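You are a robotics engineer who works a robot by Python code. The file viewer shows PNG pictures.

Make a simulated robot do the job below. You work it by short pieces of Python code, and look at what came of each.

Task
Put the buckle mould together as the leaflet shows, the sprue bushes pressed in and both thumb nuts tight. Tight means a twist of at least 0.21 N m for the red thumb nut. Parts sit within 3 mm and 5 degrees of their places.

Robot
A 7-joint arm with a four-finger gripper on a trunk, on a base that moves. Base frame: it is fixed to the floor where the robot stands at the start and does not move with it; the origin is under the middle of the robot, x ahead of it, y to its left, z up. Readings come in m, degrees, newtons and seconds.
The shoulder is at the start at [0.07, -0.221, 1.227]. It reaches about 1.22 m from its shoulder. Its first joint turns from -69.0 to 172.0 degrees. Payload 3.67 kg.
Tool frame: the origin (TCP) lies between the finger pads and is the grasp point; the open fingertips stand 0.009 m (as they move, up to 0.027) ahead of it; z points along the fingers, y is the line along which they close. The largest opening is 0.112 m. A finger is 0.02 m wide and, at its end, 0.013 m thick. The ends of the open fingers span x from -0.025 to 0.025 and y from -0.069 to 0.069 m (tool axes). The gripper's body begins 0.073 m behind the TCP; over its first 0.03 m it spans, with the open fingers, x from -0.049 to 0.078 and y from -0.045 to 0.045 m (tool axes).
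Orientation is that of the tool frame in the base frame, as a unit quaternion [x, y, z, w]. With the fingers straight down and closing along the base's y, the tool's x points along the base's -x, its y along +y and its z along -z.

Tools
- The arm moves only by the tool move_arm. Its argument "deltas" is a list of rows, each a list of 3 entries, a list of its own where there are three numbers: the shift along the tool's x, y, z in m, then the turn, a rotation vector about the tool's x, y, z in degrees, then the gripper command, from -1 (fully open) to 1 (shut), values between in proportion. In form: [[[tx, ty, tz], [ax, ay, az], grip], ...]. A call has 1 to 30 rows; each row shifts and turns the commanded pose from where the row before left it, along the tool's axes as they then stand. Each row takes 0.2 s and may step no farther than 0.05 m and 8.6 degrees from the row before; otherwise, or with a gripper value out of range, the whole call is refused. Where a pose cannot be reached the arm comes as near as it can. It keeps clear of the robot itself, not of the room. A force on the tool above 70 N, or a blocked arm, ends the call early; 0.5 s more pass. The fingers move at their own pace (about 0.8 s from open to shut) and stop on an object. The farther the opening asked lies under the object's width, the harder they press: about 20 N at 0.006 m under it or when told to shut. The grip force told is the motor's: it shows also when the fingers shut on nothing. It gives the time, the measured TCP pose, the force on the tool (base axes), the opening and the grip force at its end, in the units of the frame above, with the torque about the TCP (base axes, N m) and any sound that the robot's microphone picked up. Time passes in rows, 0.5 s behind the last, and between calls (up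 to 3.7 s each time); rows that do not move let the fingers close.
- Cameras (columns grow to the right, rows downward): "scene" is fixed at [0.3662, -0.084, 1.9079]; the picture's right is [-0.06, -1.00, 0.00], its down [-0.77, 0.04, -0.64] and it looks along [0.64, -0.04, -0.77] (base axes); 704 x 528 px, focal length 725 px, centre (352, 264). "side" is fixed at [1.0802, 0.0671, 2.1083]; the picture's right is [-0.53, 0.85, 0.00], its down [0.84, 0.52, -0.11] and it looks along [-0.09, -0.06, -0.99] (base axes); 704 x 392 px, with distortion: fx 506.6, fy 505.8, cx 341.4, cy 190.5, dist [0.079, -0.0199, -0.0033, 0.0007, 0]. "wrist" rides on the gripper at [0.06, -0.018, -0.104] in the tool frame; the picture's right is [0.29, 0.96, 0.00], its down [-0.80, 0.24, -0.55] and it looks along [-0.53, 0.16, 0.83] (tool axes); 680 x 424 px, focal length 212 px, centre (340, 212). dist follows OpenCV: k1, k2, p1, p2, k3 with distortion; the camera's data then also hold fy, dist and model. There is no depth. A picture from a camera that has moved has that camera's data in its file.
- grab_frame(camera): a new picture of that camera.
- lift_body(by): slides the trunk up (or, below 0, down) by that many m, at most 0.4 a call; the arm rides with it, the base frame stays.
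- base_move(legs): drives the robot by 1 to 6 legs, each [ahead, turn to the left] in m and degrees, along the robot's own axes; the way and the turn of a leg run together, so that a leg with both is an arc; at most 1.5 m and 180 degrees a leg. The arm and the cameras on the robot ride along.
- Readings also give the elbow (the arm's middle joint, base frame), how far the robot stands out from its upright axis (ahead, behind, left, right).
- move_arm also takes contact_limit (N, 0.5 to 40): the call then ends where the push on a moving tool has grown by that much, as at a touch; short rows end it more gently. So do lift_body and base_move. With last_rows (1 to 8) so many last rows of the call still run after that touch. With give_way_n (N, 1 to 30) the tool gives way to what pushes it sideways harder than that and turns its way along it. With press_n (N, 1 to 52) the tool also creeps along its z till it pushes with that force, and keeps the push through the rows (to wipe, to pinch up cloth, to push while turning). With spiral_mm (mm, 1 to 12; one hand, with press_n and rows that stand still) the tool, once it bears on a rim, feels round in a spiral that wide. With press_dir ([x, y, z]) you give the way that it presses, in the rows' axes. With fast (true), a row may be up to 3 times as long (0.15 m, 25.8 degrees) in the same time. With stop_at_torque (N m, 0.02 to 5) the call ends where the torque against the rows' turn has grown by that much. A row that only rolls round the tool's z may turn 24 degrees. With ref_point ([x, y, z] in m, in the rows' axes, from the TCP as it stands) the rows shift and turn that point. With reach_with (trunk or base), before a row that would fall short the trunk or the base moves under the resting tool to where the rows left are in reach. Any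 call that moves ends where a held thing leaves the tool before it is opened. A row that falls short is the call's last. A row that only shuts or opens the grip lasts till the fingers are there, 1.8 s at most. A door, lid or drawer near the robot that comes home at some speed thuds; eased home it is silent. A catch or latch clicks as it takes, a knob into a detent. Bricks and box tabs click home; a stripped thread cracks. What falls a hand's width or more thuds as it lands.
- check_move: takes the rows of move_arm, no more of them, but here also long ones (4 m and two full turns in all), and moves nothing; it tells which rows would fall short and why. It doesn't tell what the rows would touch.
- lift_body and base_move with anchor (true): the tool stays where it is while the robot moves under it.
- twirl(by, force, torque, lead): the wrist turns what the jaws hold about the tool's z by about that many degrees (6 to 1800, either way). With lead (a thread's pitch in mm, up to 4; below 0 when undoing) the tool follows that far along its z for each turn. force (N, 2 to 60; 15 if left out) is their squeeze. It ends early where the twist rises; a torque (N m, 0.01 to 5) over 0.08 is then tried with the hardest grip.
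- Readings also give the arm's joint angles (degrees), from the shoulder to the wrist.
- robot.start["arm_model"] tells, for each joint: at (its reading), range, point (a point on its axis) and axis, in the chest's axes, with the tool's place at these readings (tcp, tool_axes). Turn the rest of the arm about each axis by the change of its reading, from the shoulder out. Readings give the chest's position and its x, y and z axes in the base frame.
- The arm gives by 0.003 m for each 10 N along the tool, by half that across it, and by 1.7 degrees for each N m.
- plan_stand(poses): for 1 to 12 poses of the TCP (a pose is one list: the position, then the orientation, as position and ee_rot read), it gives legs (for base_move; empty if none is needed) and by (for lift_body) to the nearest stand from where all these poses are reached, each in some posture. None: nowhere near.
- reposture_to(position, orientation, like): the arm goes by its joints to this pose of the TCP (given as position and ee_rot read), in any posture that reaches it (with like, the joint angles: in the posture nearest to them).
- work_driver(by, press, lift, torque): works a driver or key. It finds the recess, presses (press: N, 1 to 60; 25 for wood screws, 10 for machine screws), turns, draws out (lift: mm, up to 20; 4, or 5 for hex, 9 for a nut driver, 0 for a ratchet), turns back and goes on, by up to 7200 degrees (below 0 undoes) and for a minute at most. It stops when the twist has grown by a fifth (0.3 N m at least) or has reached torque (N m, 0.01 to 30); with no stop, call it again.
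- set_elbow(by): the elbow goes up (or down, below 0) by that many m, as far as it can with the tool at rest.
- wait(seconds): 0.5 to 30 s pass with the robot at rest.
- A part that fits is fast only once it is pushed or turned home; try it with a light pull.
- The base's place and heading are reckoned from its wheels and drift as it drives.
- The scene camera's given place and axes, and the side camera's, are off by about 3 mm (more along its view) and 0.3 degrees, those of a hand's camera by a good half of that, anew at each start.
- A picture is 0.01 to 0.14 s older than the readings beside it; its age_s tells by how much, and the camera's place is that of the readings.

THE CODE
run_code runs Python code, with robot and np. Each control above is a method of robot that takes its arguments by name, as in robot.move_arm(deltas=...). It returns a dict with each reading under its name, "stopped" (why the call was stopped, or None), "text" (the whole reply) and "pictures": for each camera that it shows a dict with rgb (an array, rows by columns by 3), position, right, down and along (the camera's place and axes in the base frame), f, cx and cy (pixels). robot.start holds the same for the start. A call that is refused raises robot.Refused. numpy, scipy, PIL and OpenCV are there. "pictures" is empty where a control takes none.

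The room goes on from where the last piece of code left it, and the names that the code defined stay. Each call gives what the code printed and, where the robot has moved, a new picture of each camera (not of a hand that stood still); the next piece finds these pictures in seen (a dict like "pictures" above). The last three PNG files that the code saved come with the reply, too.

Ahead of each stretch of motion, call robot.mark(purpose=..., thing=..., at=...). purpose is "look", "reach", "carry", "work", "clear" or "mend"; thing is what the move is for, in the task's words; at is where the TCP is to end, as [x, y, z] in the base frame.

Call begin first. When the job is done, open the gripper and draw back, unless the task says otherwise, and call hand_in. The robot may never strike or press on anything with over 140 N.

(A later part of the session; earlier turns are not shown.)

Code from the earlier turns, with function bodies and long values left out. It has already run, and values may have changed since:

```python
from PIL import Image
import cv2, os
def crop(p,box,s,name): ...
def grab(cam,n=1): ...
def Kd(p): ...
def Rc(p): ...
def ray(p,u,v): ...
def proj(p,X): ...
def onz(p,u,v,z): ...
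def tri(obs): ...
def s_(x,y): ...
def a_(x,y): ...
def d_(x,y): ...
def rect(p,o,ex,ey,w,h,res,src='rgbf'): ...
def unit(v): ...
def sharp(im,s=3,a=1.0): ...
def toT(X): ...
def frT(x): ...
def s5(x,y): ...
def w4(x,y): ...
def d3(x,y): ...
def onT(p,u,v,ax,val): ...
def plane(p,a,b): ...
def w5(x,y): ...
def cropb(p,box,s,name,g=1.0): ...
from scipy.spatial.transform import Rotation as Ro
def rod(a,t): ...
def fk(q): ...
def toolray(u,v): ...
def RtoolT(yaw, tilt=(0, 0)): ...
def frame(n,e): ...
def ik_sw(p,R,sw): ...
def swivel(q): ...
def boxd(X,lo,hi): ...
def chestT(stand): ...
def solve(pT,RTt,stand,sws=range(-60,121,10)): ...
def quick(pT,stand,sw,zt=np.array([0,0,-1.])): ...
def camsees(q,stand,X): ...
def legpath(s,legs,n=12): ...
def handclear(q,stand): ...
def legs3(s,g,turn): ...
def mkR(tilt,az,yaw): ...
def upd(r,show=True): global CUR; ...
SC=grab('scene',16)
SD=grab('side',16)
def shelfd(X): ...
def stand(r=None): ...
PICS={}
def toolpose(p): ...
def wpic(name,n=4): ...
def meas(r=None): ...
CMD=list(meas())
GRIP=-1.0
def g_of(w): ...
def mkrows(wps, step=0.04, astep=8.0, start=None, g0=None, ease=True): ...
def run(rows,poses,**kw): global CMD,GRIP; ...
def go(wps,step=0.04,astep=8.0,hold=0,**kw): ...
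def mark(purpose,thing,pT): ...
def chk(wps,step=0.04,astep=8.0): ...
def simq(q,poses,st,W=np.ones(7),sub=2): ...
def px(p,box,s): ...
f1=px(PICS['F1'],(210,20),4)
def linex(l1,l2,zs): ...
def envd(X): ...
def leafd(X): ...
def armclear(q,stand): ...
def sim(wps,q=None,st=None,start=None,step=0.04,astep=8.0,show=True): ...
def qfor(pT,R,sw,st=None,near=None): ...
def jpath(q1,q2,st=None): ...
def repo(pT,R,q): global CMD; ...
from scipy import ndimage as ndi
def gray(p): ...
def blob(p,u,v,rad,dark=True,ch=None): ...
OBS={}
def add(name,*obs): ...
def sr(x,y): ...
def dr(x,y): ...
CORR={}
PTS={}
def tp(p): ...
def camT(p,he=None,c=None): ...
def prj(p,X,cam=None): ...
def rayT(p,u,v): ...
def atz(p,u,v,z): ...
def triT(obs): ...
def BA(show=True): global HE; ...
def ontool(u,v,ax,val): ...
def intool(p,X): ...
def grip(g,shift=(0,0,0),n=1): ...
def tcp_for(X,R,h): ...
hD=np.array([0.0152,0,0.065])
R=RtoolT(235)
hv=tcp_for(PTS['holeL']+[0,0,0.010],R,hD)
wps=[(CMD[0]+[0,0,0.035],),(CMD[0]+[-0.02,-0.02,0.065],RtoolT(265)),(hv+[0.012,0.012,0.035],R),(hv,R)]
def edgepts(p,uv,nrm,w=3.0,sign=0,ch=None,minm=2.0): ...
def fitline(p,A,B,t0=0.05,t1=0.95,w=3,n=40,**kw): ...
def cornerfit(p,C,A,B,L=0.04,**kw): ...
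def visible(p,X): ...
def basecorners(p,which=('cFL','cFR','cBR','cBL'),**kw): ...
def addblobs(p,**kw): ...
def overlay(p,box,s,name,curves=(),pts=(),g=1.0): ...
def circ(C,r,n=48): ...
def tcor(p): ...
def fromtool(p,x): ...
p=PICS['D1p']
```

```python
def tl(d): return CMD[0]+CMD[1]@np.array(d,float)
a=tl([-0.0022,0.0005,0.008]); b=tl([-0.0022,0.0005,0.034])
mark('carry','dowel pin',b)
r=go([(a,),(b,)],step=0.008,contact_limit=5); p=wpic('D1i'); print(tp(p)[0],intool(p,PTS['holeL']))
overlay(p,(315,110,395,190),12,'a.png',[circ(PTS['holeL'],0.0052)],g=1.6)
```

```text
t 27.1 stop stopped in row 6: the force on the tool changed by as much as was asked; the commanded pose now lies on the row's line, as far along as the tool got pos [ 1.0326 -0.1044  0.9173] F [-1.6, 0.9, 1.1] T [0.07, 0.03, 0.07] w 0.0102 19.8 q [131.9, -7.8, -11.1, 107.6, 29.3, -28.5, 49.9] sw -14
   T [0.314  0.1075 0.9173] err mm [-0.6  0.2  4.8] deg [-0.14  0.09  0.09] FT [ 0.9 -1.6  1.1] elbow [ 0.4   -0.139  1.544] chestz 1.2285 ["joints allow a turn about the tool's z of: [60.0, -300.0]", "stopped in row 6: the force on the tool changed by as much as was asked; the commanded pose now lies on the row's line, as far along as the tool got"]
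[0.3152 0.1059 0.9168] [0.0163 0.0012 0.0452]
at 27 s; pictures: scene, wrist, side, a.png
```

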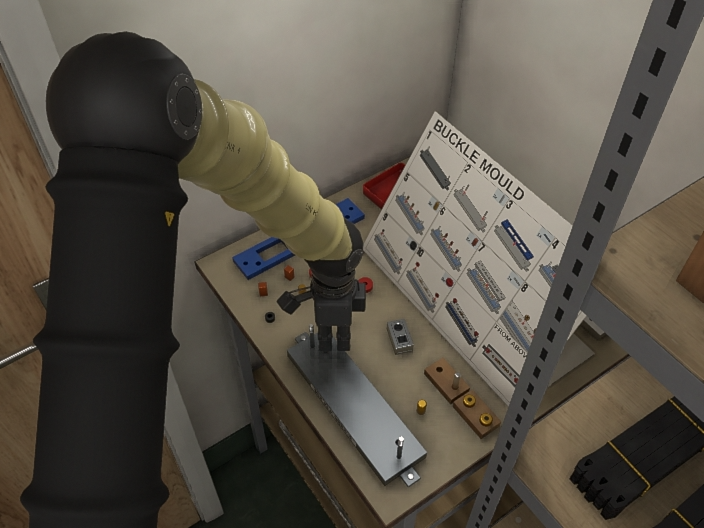

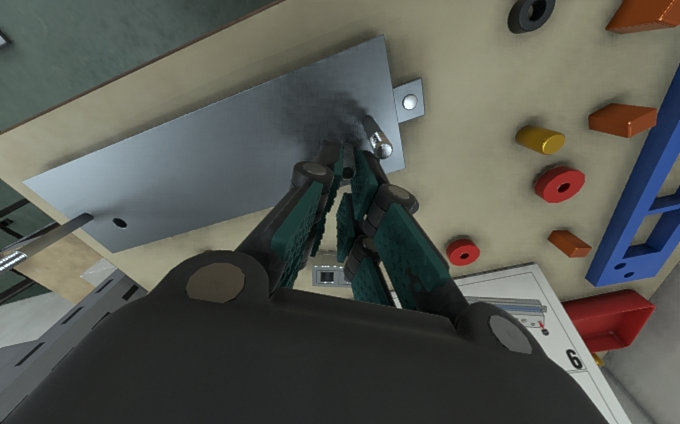

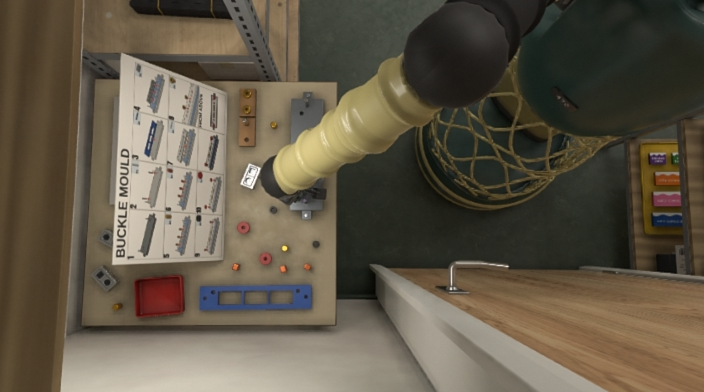

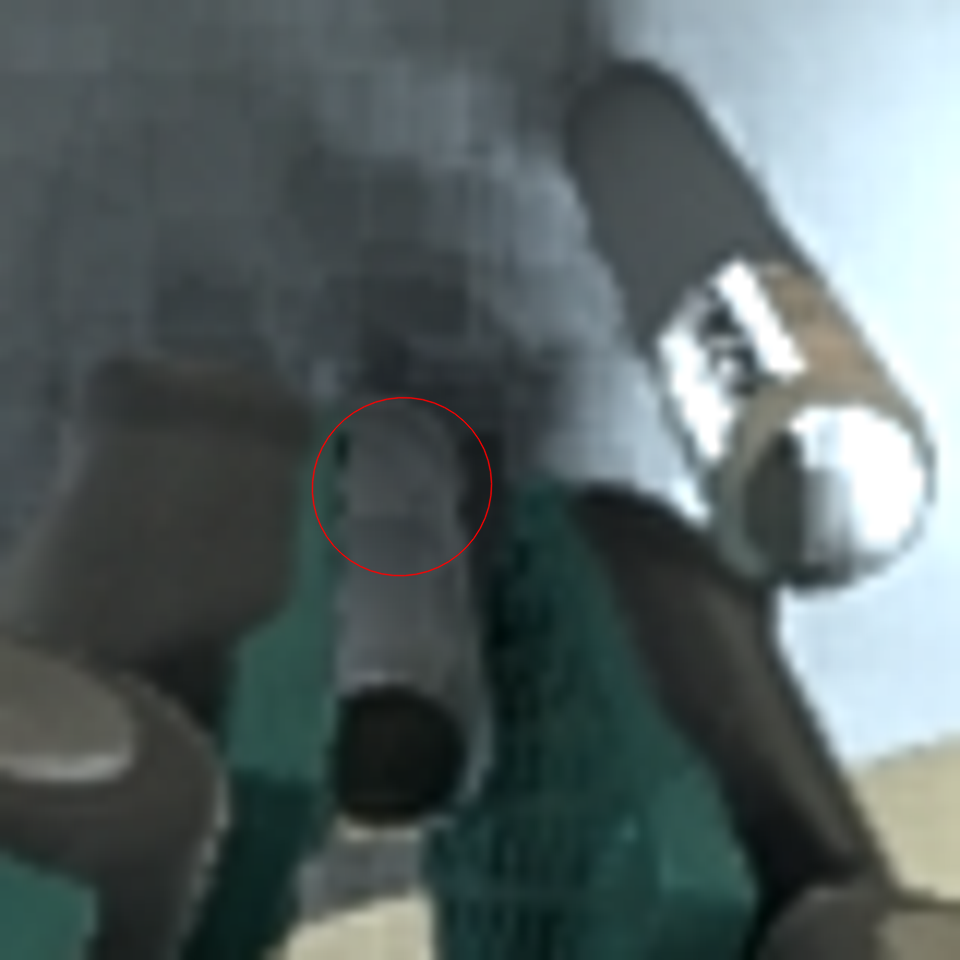

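```python
def sync():
    global CMD
    p=grab('wrist',1); p['rd']=1; CMD[0]=tp(p)[0]; return CMD[0]
def nudge(d,hold=2,g=None,**kw):
    d=np.array(d,float); g=GRIP if g is None else g; p=CMD[0]+CMD[1]@d
    return run([[d.tolist(),[0,0,0],float(g)]]+[[[0,0,0],[0,0,0],float(g)]]*hold,[(p,CMD[1])],**kw)
CMD[1]=RtoolT(235); CMD[0]=np.array([b[0],b[1],0.9168])
mark('work','dowel pin',tl([0,0,0.003])); r=nudge([0,0,0.003]); p=wpic('tmp'); print(tp(p)[0])
```

```text
t 27.8 stop None pos [ 1.0325 -0.1045  0.9172] F [-0.1, -0.2, 7.4] T [0.12, 0.05, 0.02] w 0.0102 20.0 q [131.8, -7.6, -11.0, 107.5, 29.3, -28.6, 49.8] sw -13
   T [0.3142 0.1076 0.9172] err mm [-0.4  0.3  3.4] deg [-0.16  0.2   0.17] FT [0.2 0.1 7.4] elbow [ 0.4   -0.133  1.547] chestz 1.2286 ['mean force: [-0.58, 1.07, 7.24]', "joints allow a turn about the tool's z of: [60.0, -300.0]"]
[0.3141 0.1055 0.9167]
at 28 s; pictures: scene, wrist, side
```

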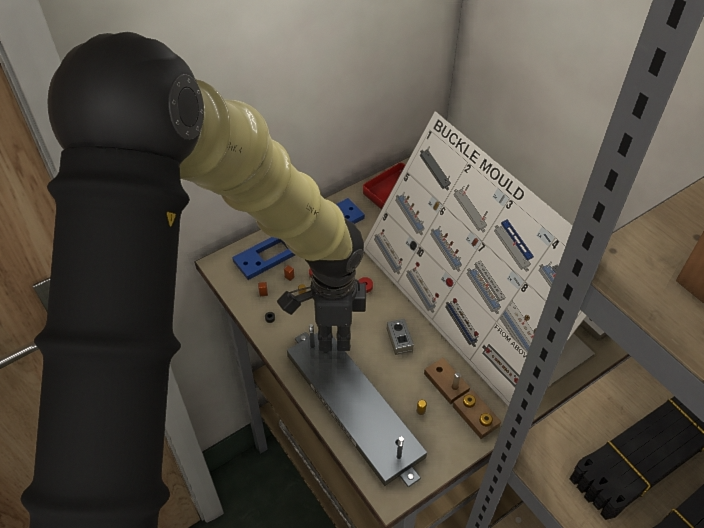

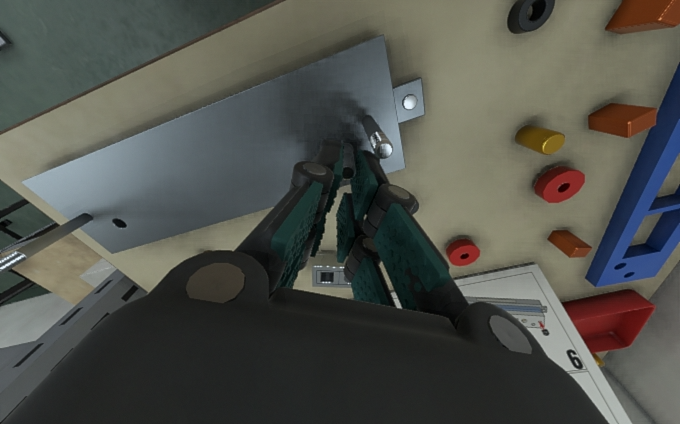

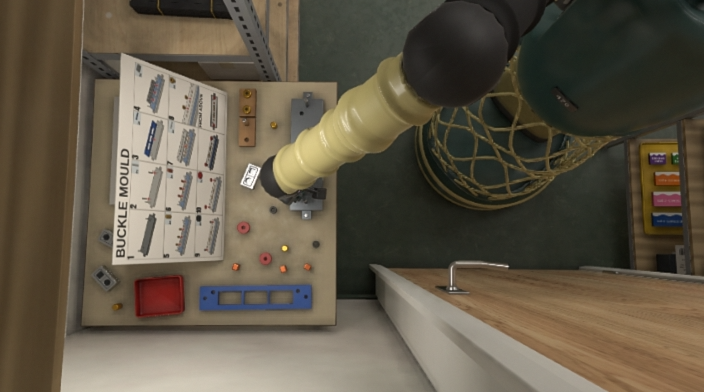

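```python
def here(name,n=4,syncpos=True):
    p=wpic(name,n); t=tp(p)[0]; print('   pic pose',t.round(4),'minus cmd',((t-CMD[0])*1e3).round(1))
    if syncpos: CMD[0]=t
    return p
CMD[0]=np.array([0.3141,0.1055,0.9138])
mark('clear','dowel pin',tl([0,0,-0.04])); r=grip(g_of(0.022),(0,0,-0.002),n=0)
t=PTS['dow2']; tgt=np.array([t[0],t[1]+0.0155,0.9160])
wps=[(tl([0,0,-0.035]),),(tl([0,0,-0.05])+[0.02,0.015,0],),(tgt+[-0.012,-0.01,0.05],RtoolT(270)),(tgt+[0,0,0.03],),(tgt,)]
sim(wps); mark('reach','dowel pin',tgt); r=go(wps,step=0.03); p=here('D2g'); print(intool(p,PTS['dow2']))
overlay(p,(240,60,460,260),5,'a.png',[circ(PTS['dow2'],0.005)])
```

```text
t 28.5 stop None pos [ 1.0325 -0.1047  0.917 ] F [-0.2, -0.5, 0.4] T [-0.03, -0.01, 0.0] w 0.0219 0.0 q [131.9, -8.1, -11.2, 107.6, 29.3, -28.3, 50.0] sw -14
   T [0.3143 0.1077 0.917 ] err mm [0.2 2.2 1.2] deg [ 0.14 -0.09  0.25] FT [0.4 0.3 0.4] elbow [ 0.401 -0.137  1.546] chestz 1.2284 ["joints allow a turn about the tool's z of: [60.0, -300.0]"]
sim n=9 arm 56 rack hand 23 leaf lim 14 sw -3 [132.  14. -17. 102.   7. -29.  15.]
t 31.8 stop None pos [ 0.96   -0.3119  0.9158] F [-0.1, 0.4, -0.3] T [0.02, -0.02, 0.01] w 0.0219 0.0 q [132.5, 14.4, -17.1, 102.2, 6.8, -29.0, 15.1] sw -3
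   T [0.4848 0.246  0.9158] err mm [ 1.4  1.5 -0.2] deg [-0.16  0.04 -0.08] FT [-0.1 -0.4 -0.3] elbow [ 0.558 -0.009  1.542] chestz 1.2266 ["joints allow a turn about the tool's z of: [200.0, -240.0]"]
   pic pose [0.4853 0.2447 0.9148] minus cmd [ 1.9  0.2 -1.2]
[0.0156 0.0019 0.0094]
at 32 s; pictures: scene, wrist, side, a.png
```

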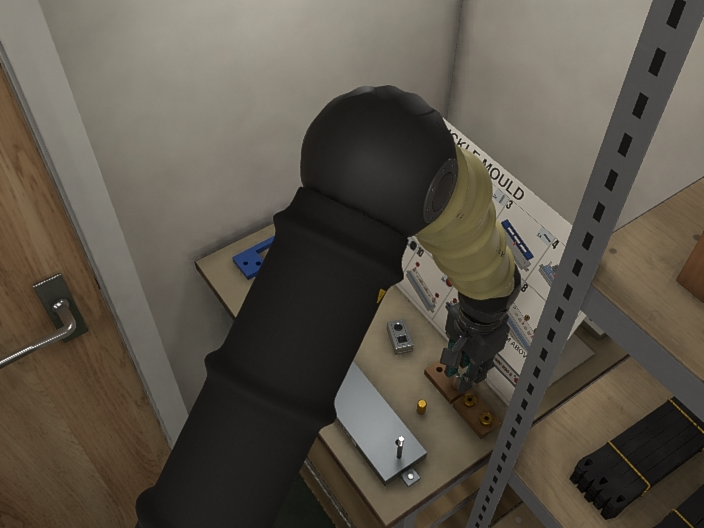

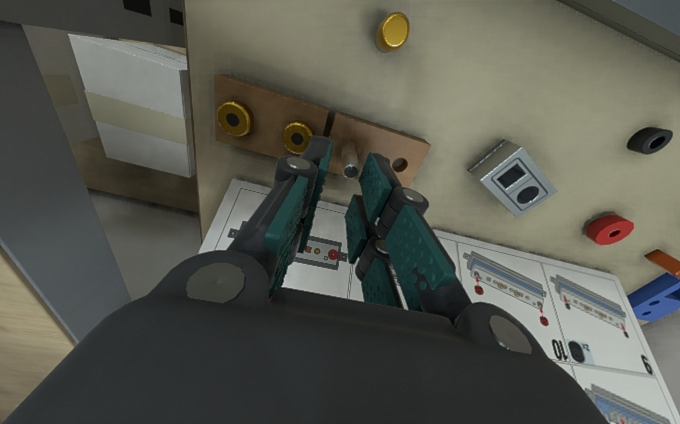

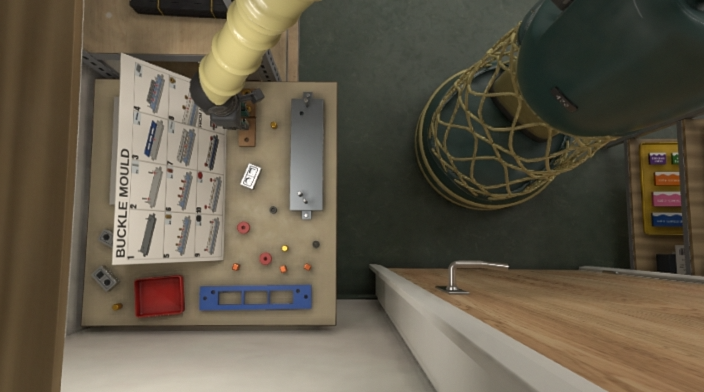

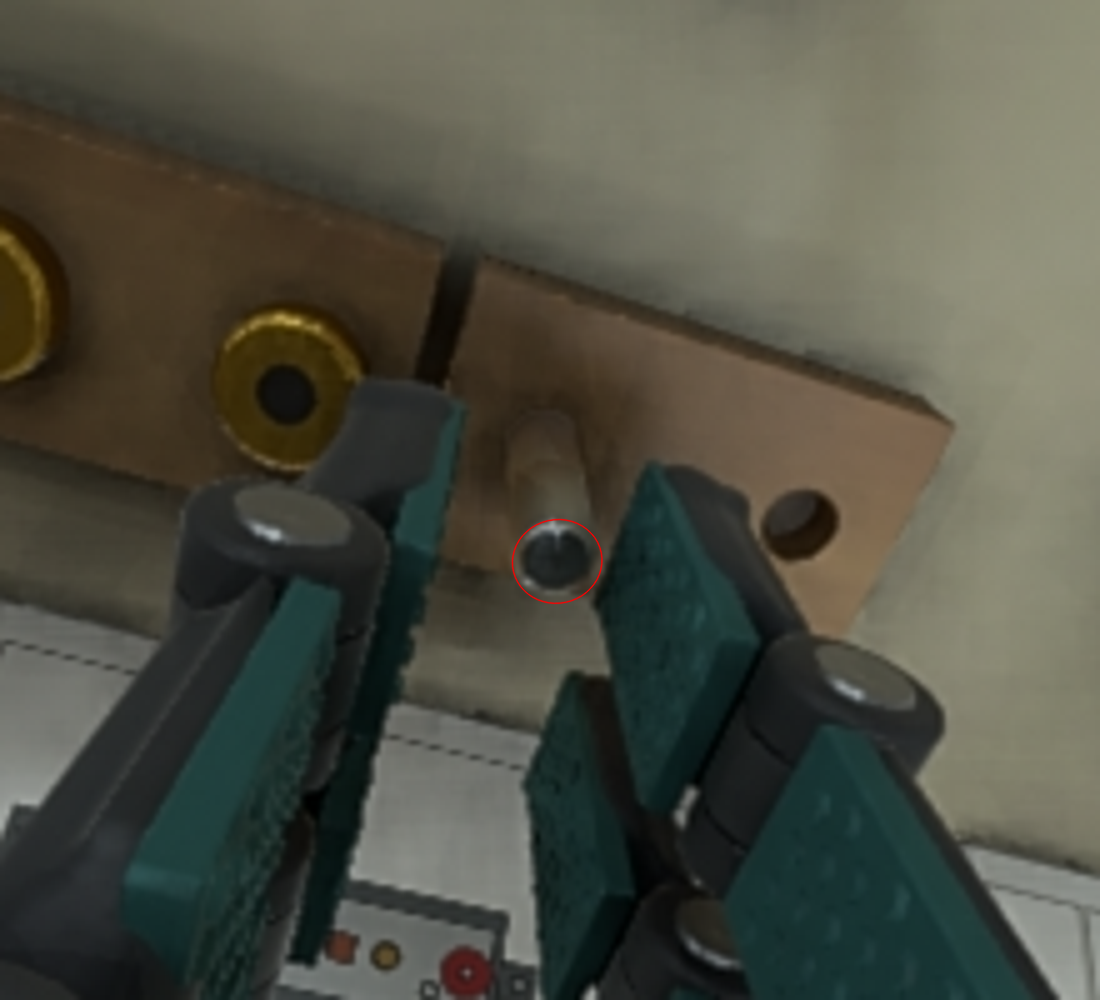

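```python
p=PICS['D2g']; g=px(p,(240,60),5); add('dow2',g(556,559)); add('hold',g(955,429)); addblobs(p,bush1=9,bush2=9,nut2=6,sp1=6,i1r=12); print()
r=grip(1,(0,0.0017,0),n=0)
hD=np.array([0.0152,0,0.060]); R=RtoolT(325)
hv=tcp_for(PTS['holeR']+[0,0,0.013],R,hD)
wps=[(CMD[0]+[0,0,0.035],),(CMD[0]+[0.002,-0.025,0.06],RtoolT(280)),(hv+[-0.008,0.015,0.035],R),(hv,R)]
sim(wps); mark('carry','dowel pin',hv)
if abs(r['gripper_width']-0.0102)<0.002:
    r=go(wps,step=0.03); p=here('D2p')
    basecorners(p); print(); print(intool(p,PTS['holeR']))
    overlay(p,(315,110,395,190),12,'a.png',[circ(PTS['holeR'],0.0052),fromtool(p,circ([0.0152,0,0.0097],0.0045)),fromtool(p,circ([0.0152,0,0.060],0.0045))],g=1.4)
```

```text
bush1 [296.77 138.51] [-0.93 -1.28]; bush2 [232.12 119.26] [-0.34 -1.06]; nut2 [614.23 233.08] [-2.41 -1.17]; sp1 [658.41 141.12] [-1.85 -1.64]; i1r [527.3  194.26] [-2.17 -1.36]; 
t 33.1 stop None pos [ 0.9611 -0.311   0.9155] F [-0.1, 0.1, 0.6] T [0.04, 0.0, -0.03] w 0.01 20.1 q [132.5, 14.3, -17.0, 102.1, 6.9, -29.0, 15.2] sw -3
   T [0.4833 0.2458 0.9155] err mm [-0.2  1.2  0.7] deg [-0.16  0.04 -0.08] FT [ 0.  -0.1  0.6] elbow [ 0.557 -0.005  1.54 ] chestz 1.2266 ["joints allow a turn about the tool's z of: [200.0, -240.0]"]
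sim n=10 arm 55 rack hand 31 leaf lim 21 sw 5 [144.  16. -12. 123. -17. -19. -15.]
t 35.6 stop None pos [ 0.8757 -0.1959  0.9458] F [0.3, 0.0, -0.7] T [0.01, 0.0, 0.01] w 0.01 20.1 q [143.8, 15.5, -11.8, 122.7, -16.1, -19.1, -15.0] sw 5
   T [0.4956 0.103  0.9458] err mm [-1.8  1.8  1.7] deg [ 0.22  0.13 -0.45] FT [-0.3  0.2 -0.7] elbow [ 0.61  -0.053  1.608] chestz 1.2266 ["joints allow a turn about the tool's z of: [230.0, -200.0]"]
   pic pose [0.4963 0.1001 0.9472] minus cmd [-1.1 -1.1  3.1]
cFR [402.72  56.98] [ 1.06 -1.97]; cBR [294.91 100.26] [ 0.08 -0.05]; cBL [379.51 304.04] [ 1.28 -3.23]; 
[ 0.0157 -0.0014  0.0761]
at 36 s; pictures: scene, wrist, side, a.png
```

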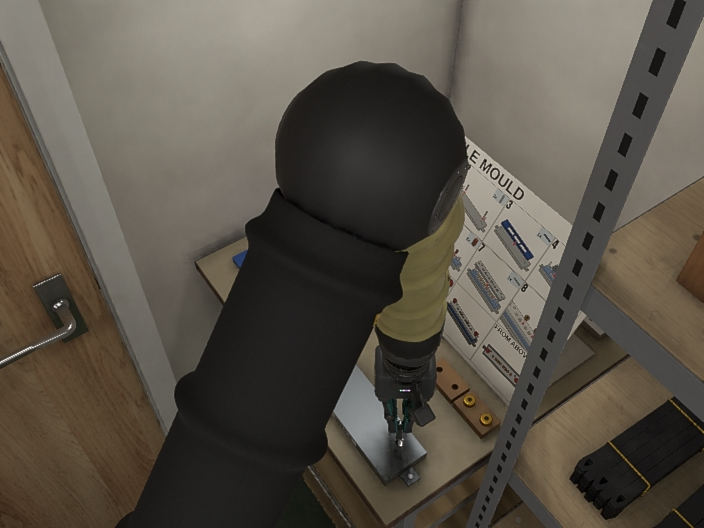

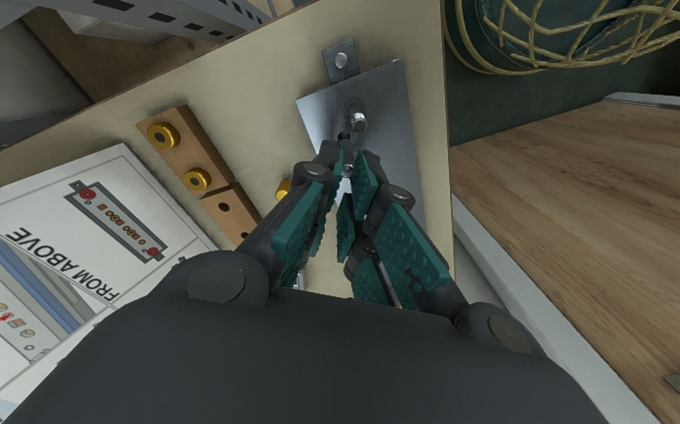

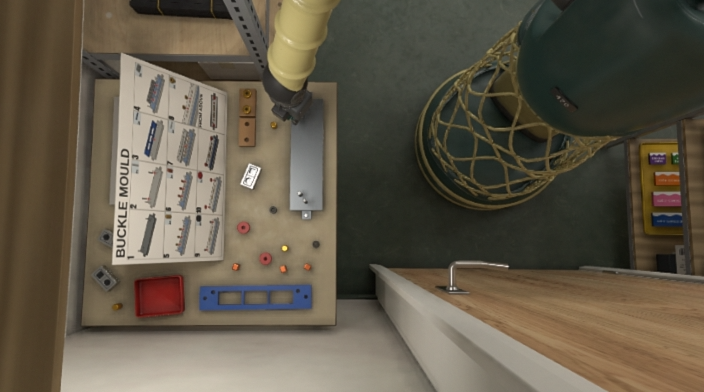

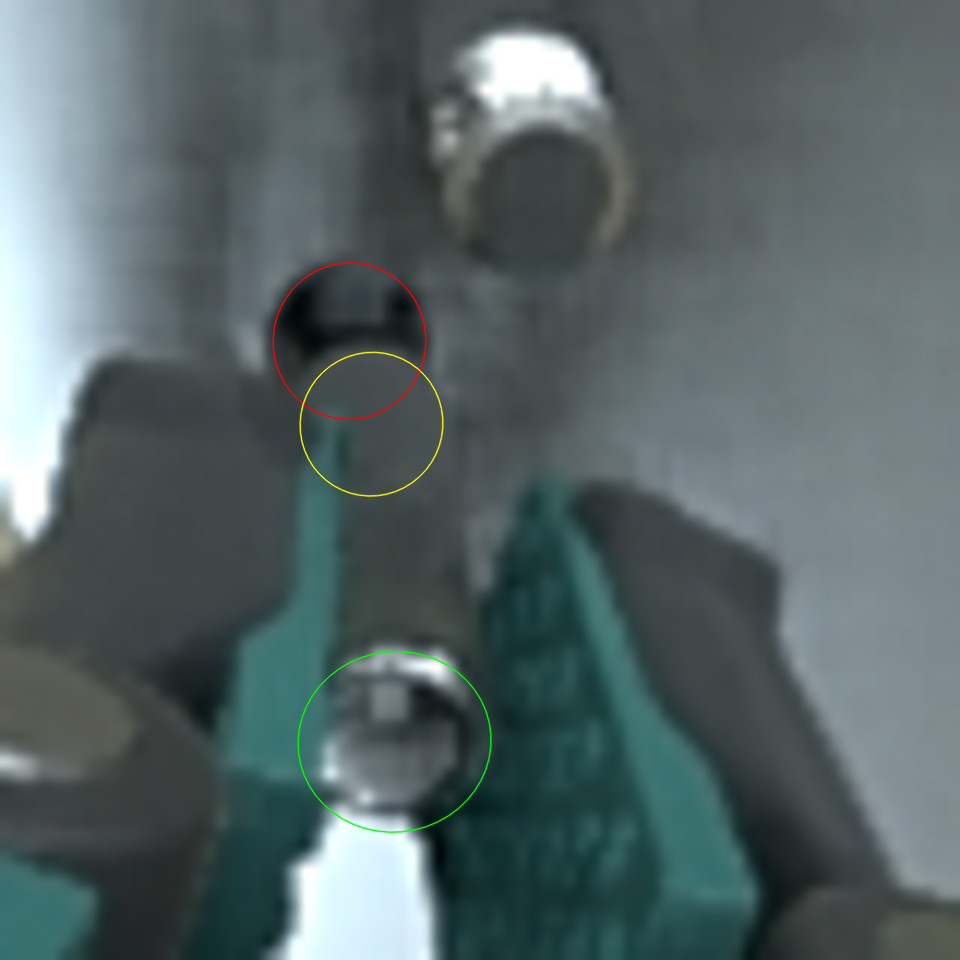

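```python
del OBS['cBL'][id(PICS['D2p'])]
def insert(dx,dy,d1,d2,lim=5,press=0.003,step=0.008,R=None):
    global CMD
    a=tl([dx,dy,d1]); b=tl([dx,dy,d2]); rows,poses=mkrows([(a,R),(b,)],step=step,ease=False); Rk=poses[-1][1]
    kw=dict(contact_limit=lim)
    if press: rows+=[[[0,0,press],[0,0,0],GRIP],[[0,0,0],[0,0,0],GRIP],[[0,0,0],[0,0,0],GRIP]]; kw['last_rows']=3
    r=run(rows,poses,**kw); p=wpic('tmp',2); t=tp(p)[0]; print('   pic pose',t.round(4),'lateral vs plan',((t-b)*1e3).round(1)[:2])
    fz=r['force'][2]; CMD=[np.array([b[0],b[1],t[2]-max(fz,0)*0.00035]),Rk]; return r,p
mark('carry','dowel pin',tl([0,-0.0014,0.032])); r,p=insert(0.0002,-0.0014,0.008,0.036)
```

```text
t 38.1 stop None pos [ 0.875  -0.1978  0.9161] F [0.1, 0.8, -1.0] T [0.02, 0.0, -0.02] w 0.01 19.5 q [140.4, 16.0, -11.5, 122.0, -16.5, -16.5, -15.3] sw 5
   T [0.4972 0.1043 0.9161] err mm [-0.1  3.1  4.9] deg [0.13 0.19 0.01] FT [-0.5 -0.6 -1. ] elbow [ 0.601 -0.039  1.587] chestz 1.2266 ['mean force: [-0.51, 0.54, -0.35]', "joints allow a turn about the tool's z of: [260.0, -200.0]", 'a touch in row 6; it went on from row 7']
   pic pose [0.4974 0.1024 0.9177] lateral vs plan [0.2 1.2]
at 38 s; pictures: scene, wrist, side
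```

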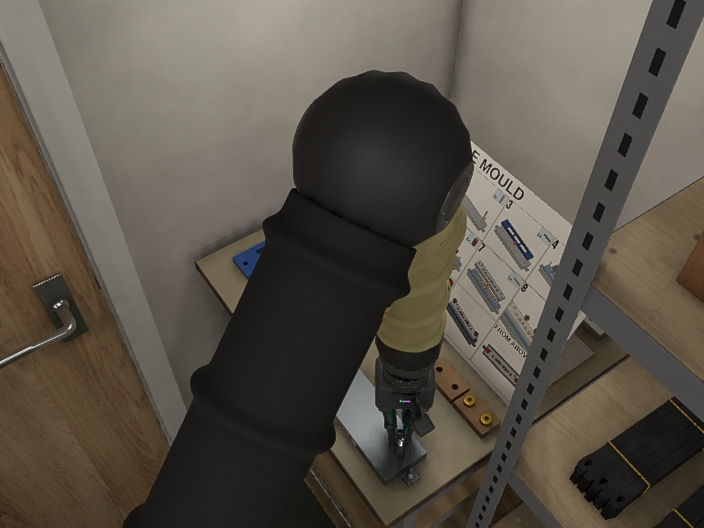

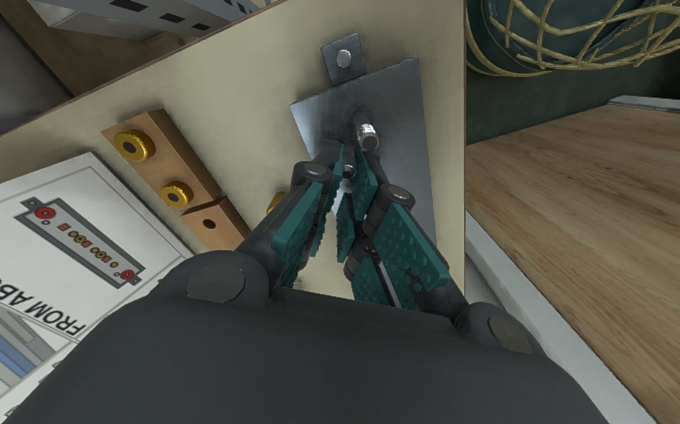

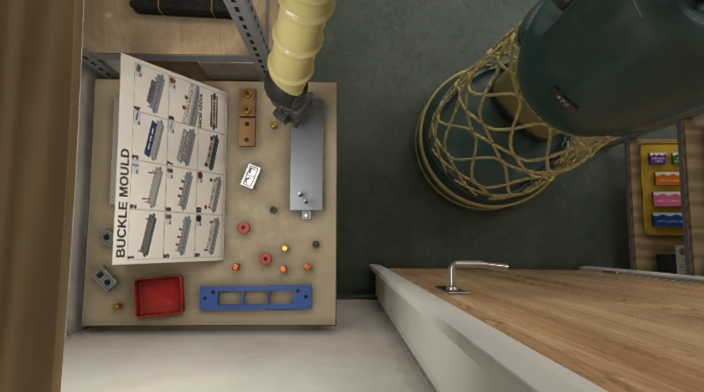

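```python
mark('work','dowel pin',tl([0,0,0.003])); r=nudge([0,0,0.0035]); p=wpic('tmp'); print(tp(p)[0])
BA(True)
```

```text
t 38.8 stop None pos [ 0.8753 -0.1975  0.9158] F [-0.6, -0.5, 8.8] T [0.03, 0.15, -0.03] w 0.01 19.8 q [140.2, 15.8, -11.4, 121.9, -16.5, -16.6, -15.2] sw 5
   T [0.4968 0.1042 0.9158] err mm [-0.5  3.   1.6] deg [ 0.1  -0.06  0.12] FT [0.8 0.1 8.8] elbow [ 0.597 -0.036  1.589] chestz 1.2278 ['mean force: [-0.55, -0.36, 8.07]', "joints allow a turn about the tool's z of: [260.0, -200.0]"]
[0.4979 0.1028 0.9177]
HE mm [-0.29 -0.63  2.18] [-0.   -0.16 -0.11] sd [0.57 0.51 0.95] [0.08 0.1  0.09]
  F1 [-0.2  0.3 -0. ] [ 0.   -0.02  0.06] rms 0.44 [('cBL', np.float64(0.9)), ('hold', np.float64(0.9)), ('sp2', np.float64(1.0))]
  F0 [ 0.1 -0.1 -0.1] [-0.03 -0.02  0.  ] rms 0.37 []
  fixed [-1.5  2.8  8.3] [0.04 0.16 0.12] rms 0.28 []
  D1p [ 0.  -0.1 -0.2] [ 0.01 -0.01 -0.03] rms 0.22 []
  D1h [ 0.4 -0.4  0.3] [-0.01  0.03 -0.05] rms 0.32 []
  fixed [ 5.2 12.1  8.8] [-0.31 -0.37  0.1 ] rms 0.46 [('dow2', np.float64(1.4))]
  D2p [-0.   0.  -0.2] [ 0.    0.01 -0.01] rms 0.34 []
  D1g [ 0.   0.1 -0.4] [-0.   -0.02  0.02] rms 0.35 []
  D2g [-0.4  0.2  0.6] [ 0.01  0.05 -0.01] rms 0.42 []
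holeR [0.5105 0.0924 0.8709]; holeL [0.3054 0.093  0.871 ]; cFR [0.5481 0.0388 0.8708]; cFL [0.2687 0.0389 0.8726]; cBL [0.2683 0.1185 0.8712]; cBR [0.5478 0.1185 0.8716]; tab [0.5704 0.067  0.8535]; tab2 [0.5714 0.0916 0.8518]; hold [0.429  0.2092 0.8662]; hold2 [0.4281 0.25   0.8642]; dow1 [0.4433 0.2291 0.9049]; dow2 [0.4838 0.2287 0.9065]; bush1 [0.5188 0.229  0.8773]; bush2 [0.559 0.229 0.877]; nut1 [0.1486 0.1766 0.8657]; nut2 [0.2245 0.2324 0.8657]; sp1 [0.2686 0.1604 0.8605]; sp2 [0.1835 0.0536 0.8611]; bl1 [0.0571 0.077  0.8644]; bl2 [0.0712 0.0965 0.8648]; bl3 [0.0676 0.301  0.8639]; bl4 [0.0531 0.32   0.864 ]; i1b [0.3195 0.2116 0.8717]; i1c [0.3302 0.2412 0.8711]; i1d [0.3826 0.2208 0.871 ]; i1r [0.3391 0.2209 0.8717]; i1s [0.3629 0.2116 0.8718]; lf10 [0.343  0.3289 0.9269]; lfn [0.3718 0.3191 0.9118]; lfn2 [0.4393 0.3059 0.9035]; core1 [0.4802 0.1626 0.876 ];
at 39 s; pictures: scene, wrist, side
```

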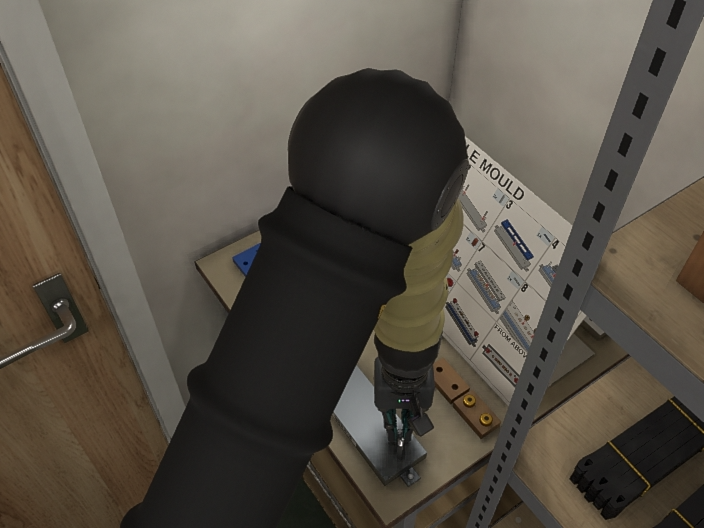

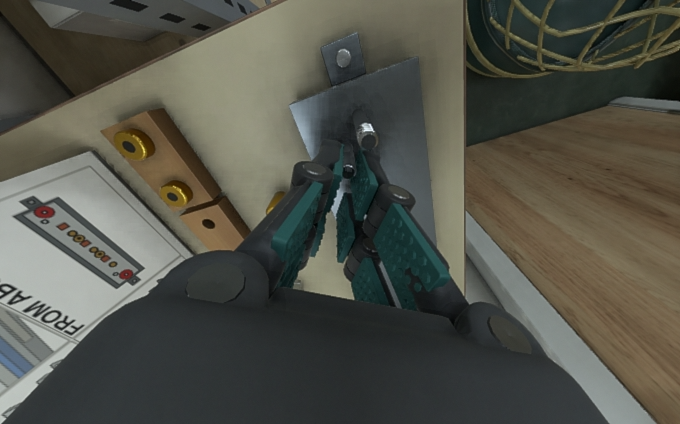

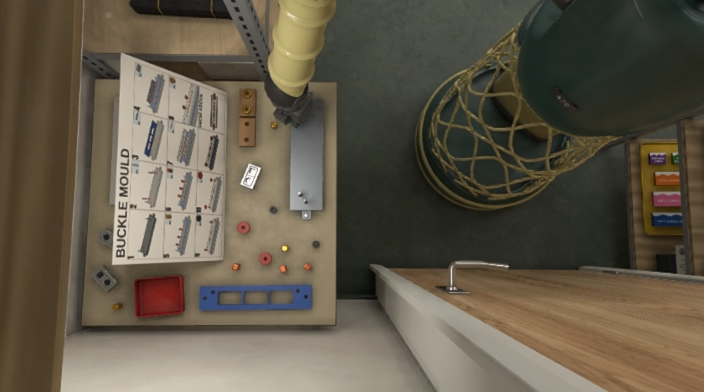

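```python
def lineT(l1,l2,zs):
    def pl(a,b):
        o,w1=rayT(*a);_,w2=rayT(*b); n=unit(np.cross(w1,w2)); return n,n@o
    n1,k1=pl(*l1); n2,k2=pl(*l2); return [np.r_[np.linalg.solve(np.array([n1[:2],n2[:2]]),[k1-n1[2]*z,k2-n2[2]*z]),z] for z in zs]
def hor(p,u,v,ax,val): o,w=rayT(p,u,v); return o+w*(val-o[ax])/w[ax]
print('table corners',[atz(*dr(x,y),0.8505) for x,y in [(3,1238),(1180,1240),(3,65),(1180,63)]],atz(PICS['F1'],636.5,149,0.8505))
print('corner scene',[hor(SC,u,v,0,uu) for uu in(-0.02,-0.03,-0.04) for u,v in[(462,5),(448,110)]])
print('corner side',[hor(SD,200/3,1008/3,0,uu) for uu in(-0.02,-0.03,-0.04)])
print('wall foot F1',[atz(*f1(x,y),0) for x,y in [(968,150),(945,200)]],[atz(*f1(x,y),0.1) for x,y in [(1030,150),(992,218)]])
fc=(PTS['bl1']+PTS['bl4'])/2; fa=unit((PTS['bl4']-PTS['bl1'])*[1,1,0]); fb=np.array([fa[1],-fa[0],0]); print(fc,np.degrees(np.arctan2(fa[1],fa[0])))
def rectT(p,x0,y1,w,h,z,res,g=1.0):
    xs=x0+(np.arange(int(w/res))+.5)*res; ys=y1-(np.arange(int(h/res))+.5)*res
    X=np.stack(np.broadcast_arrays(xs[None,:],ys[:,None],z),-1).reshape(-1,3); uv=prj(p,X).reshape(len(ys),len(xs),2).astype(np.float32)
    return np.clip(cv2.remap(p['rgbf'].astype(np.float32),uv[...,0],uv[...,1],cv2.INTER_CUBIC)*g,0,255).astype(np.uint8)
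ims=[rectT(p,0.0,0.35,0.1,0.3,0.8643,0.00025,1.3) for p in (PICS['F1'],PICS['D1p'],SC,SD)]
Image.fromarray(np.hstack(ims)).save('a.png')
```

```text
table corners [array([-0.0102,  0.0048,  0.8505]), array([0.5991, 0.005 , 0.8505]), array([-0.0115,  0.6128,  0.8505]), array([0.598 , 0.6143, 0.8505])] [-0.0128  0.0059  0.8505]
corner scene [array([-0.02  ,  0.6255,  1.1675]), array([-0.02  ,  0.6241,  0.9207]), array([-0.03  ,  0.6352,  1.1592]), array([-0.03  ,  0.6338,  0.9096]), array([-0.04  ,  0.645 ,  1.1508]), array([-0.04  ,  0.6436,  0.8985])]
corner side [array([-0.02  ,  0.5952,  0.9461]), array([-0.03  ,  0.6252,  0.8881]), array([-0.04  ,  0.6552,  0.8301])]
wall foot F1 [array([-0.014 , -0.1476,  0.    ]), array([-0.0152, -0.0995,  0.    ])] [array([-0.0351, -0.1499,  0.1   ]), array([-0.0321, -0.0881,  0.1   ])]
[0.0551 0.1985 0.8642] 90.94668388959225
at 39 s; pictures: a.png
```

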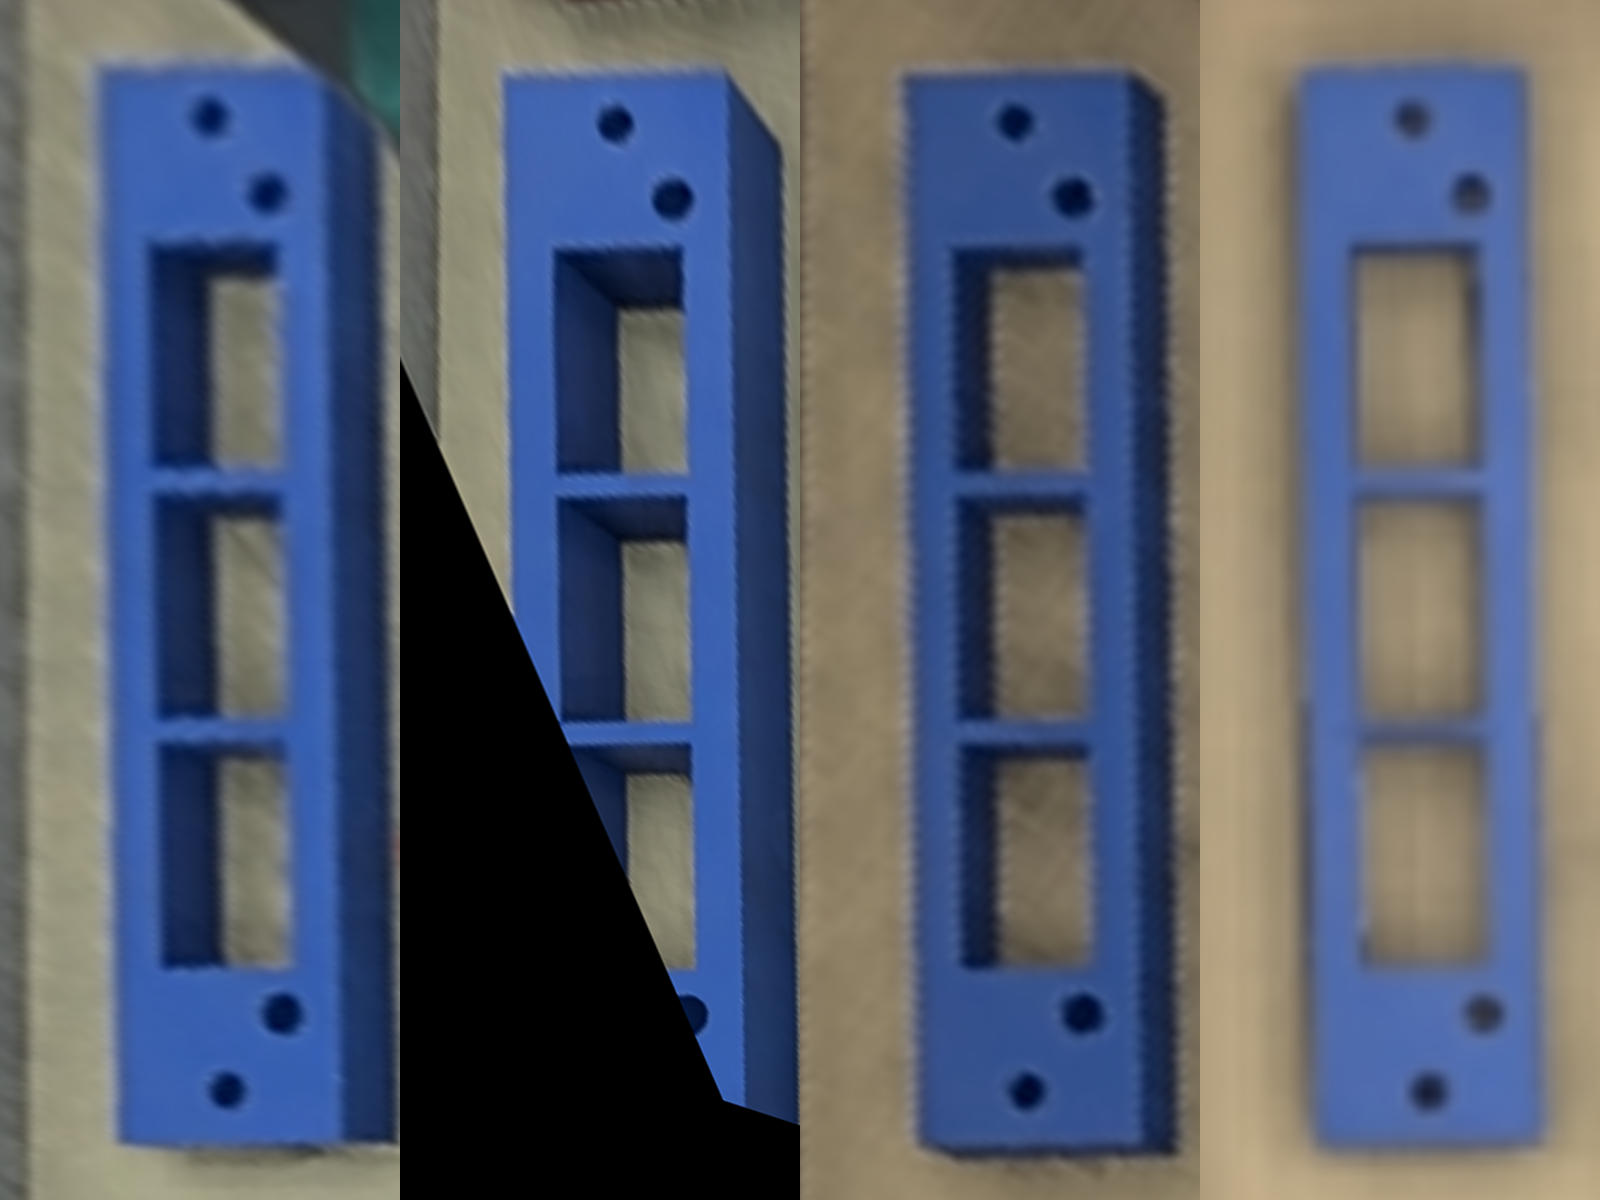

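```python
def envd(X):
    return dict(lw=X[...,0]+0.033,rw=0.636-X[...,1],door=boxd(X,[-1,-1.1,0],[0.11,-0.125,2.2]),handle=boxd(X,[0,-0.37,1.0],[0.16,-0.23,1.08]),rack=boxd(X,[0.616,0.155,0],[1.6,0.7,2.2]),
       leaf=leafd(X),shelf=shelfd(X),opp=boxd(X,[-1,-2,0],[0.63,-1.07,2.2]))
LB=np.array([0.144,0.281,0.8505])
mark('clear','dowel pin',tl([0,0,-0.04])); r=grip(g_of(0.022),(0,0,-0.003),n=0)
tgt=np.array([fc[0],fc[1],0.8785]); Rf=RtoolT(270.95)
wps=[(tl([0,0,-0.04]),),(tl([0,0,-0.065])+[-0.03,0.015,0],RtoolT(320)),(tgt+[0.04,-0.01,0.09],Rf,g_of(0.074)),(tgt+[0,0,0.055],)]
sim(wps); mark('reach','blue frame',tgt); r=go(wps,step=0.045); p=here('Bh')
FR=dict(L=0.134,W=0.028,pl=0.02825,pw=0.01625,pitch=0.062)
def rect3(cx,cy,a,b,z=0): return np.array([[cx-a,cy-b,z],[cx+a,cy-b,z],[cx+a,cy+b,z],[cx-a,cy+b,z],[cx-a,cy-b,z]])
FRM=[rect3(0,0,0.134,0.028)]+[rect3(k*0.062,0,0.02825,0.01625) for k in(-1,0,1)]
def place(c,yaw,M): return [m@Ro.from_euler('z',yaw,degrees=True).as_matrix().T+c for m in M]
overlay(p,(200,0,500,320),4,'a.png',place(fc,90.95,FRM))
```

```text
t 39.6 stop None pos [ 0.8759 -0.1958  0.9163] F [-0.7, 0.7, -0.4] T [0.02, -0.05, -0.01] w 0.0221 0.0 q [140.3, 15.8, -11.4, 121.9, -16.4, -16.7, -15.2] sw 5
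   T [0.4954 0.1031 0.9163] err mm [-1.9  1.9 -0.9] deg [0.   0.   0.12] FT [ 0.2 -1.  -0.4] elbow [ 0.599 -0.034  1.591] chestz 1.2276 ["joints allow a turn about the tool's z of: [260.0, -200.0]"]
sim n=14 arm 45 lw hand 12 lw lim 12 sw -11 [115. -11.  -8.  62.  14. -54.  40.]
t 43.2 stop None pos [ 1.304  -0.0493  0.9307] F [0.0, 0.2, -0.6] T [-0.02, 0.02, 0.02] w 0.0745 0.0 q [114.3, -10.3, -7.5, 61.2, 14.0, -54.0, 40.1] sw -11
   T [0.0541 0.2031 0.9307] err mm [-1.   4.7 -2.8] deg [-0.06  0.1  -0.01] FT [-0.1 -0.2 -0.6] elbow [ 0.329 -0.098  1.406] chestz 1.2277 ["joints allow a turn about the tool's z of: [140.0, -240.0]"]
   pic pose [0.0544 0.2018 0.9307] minus cmd [ 0.2 -1.4  0. ]
at 43 s; pictures: scene, wrist, side, a.png
```

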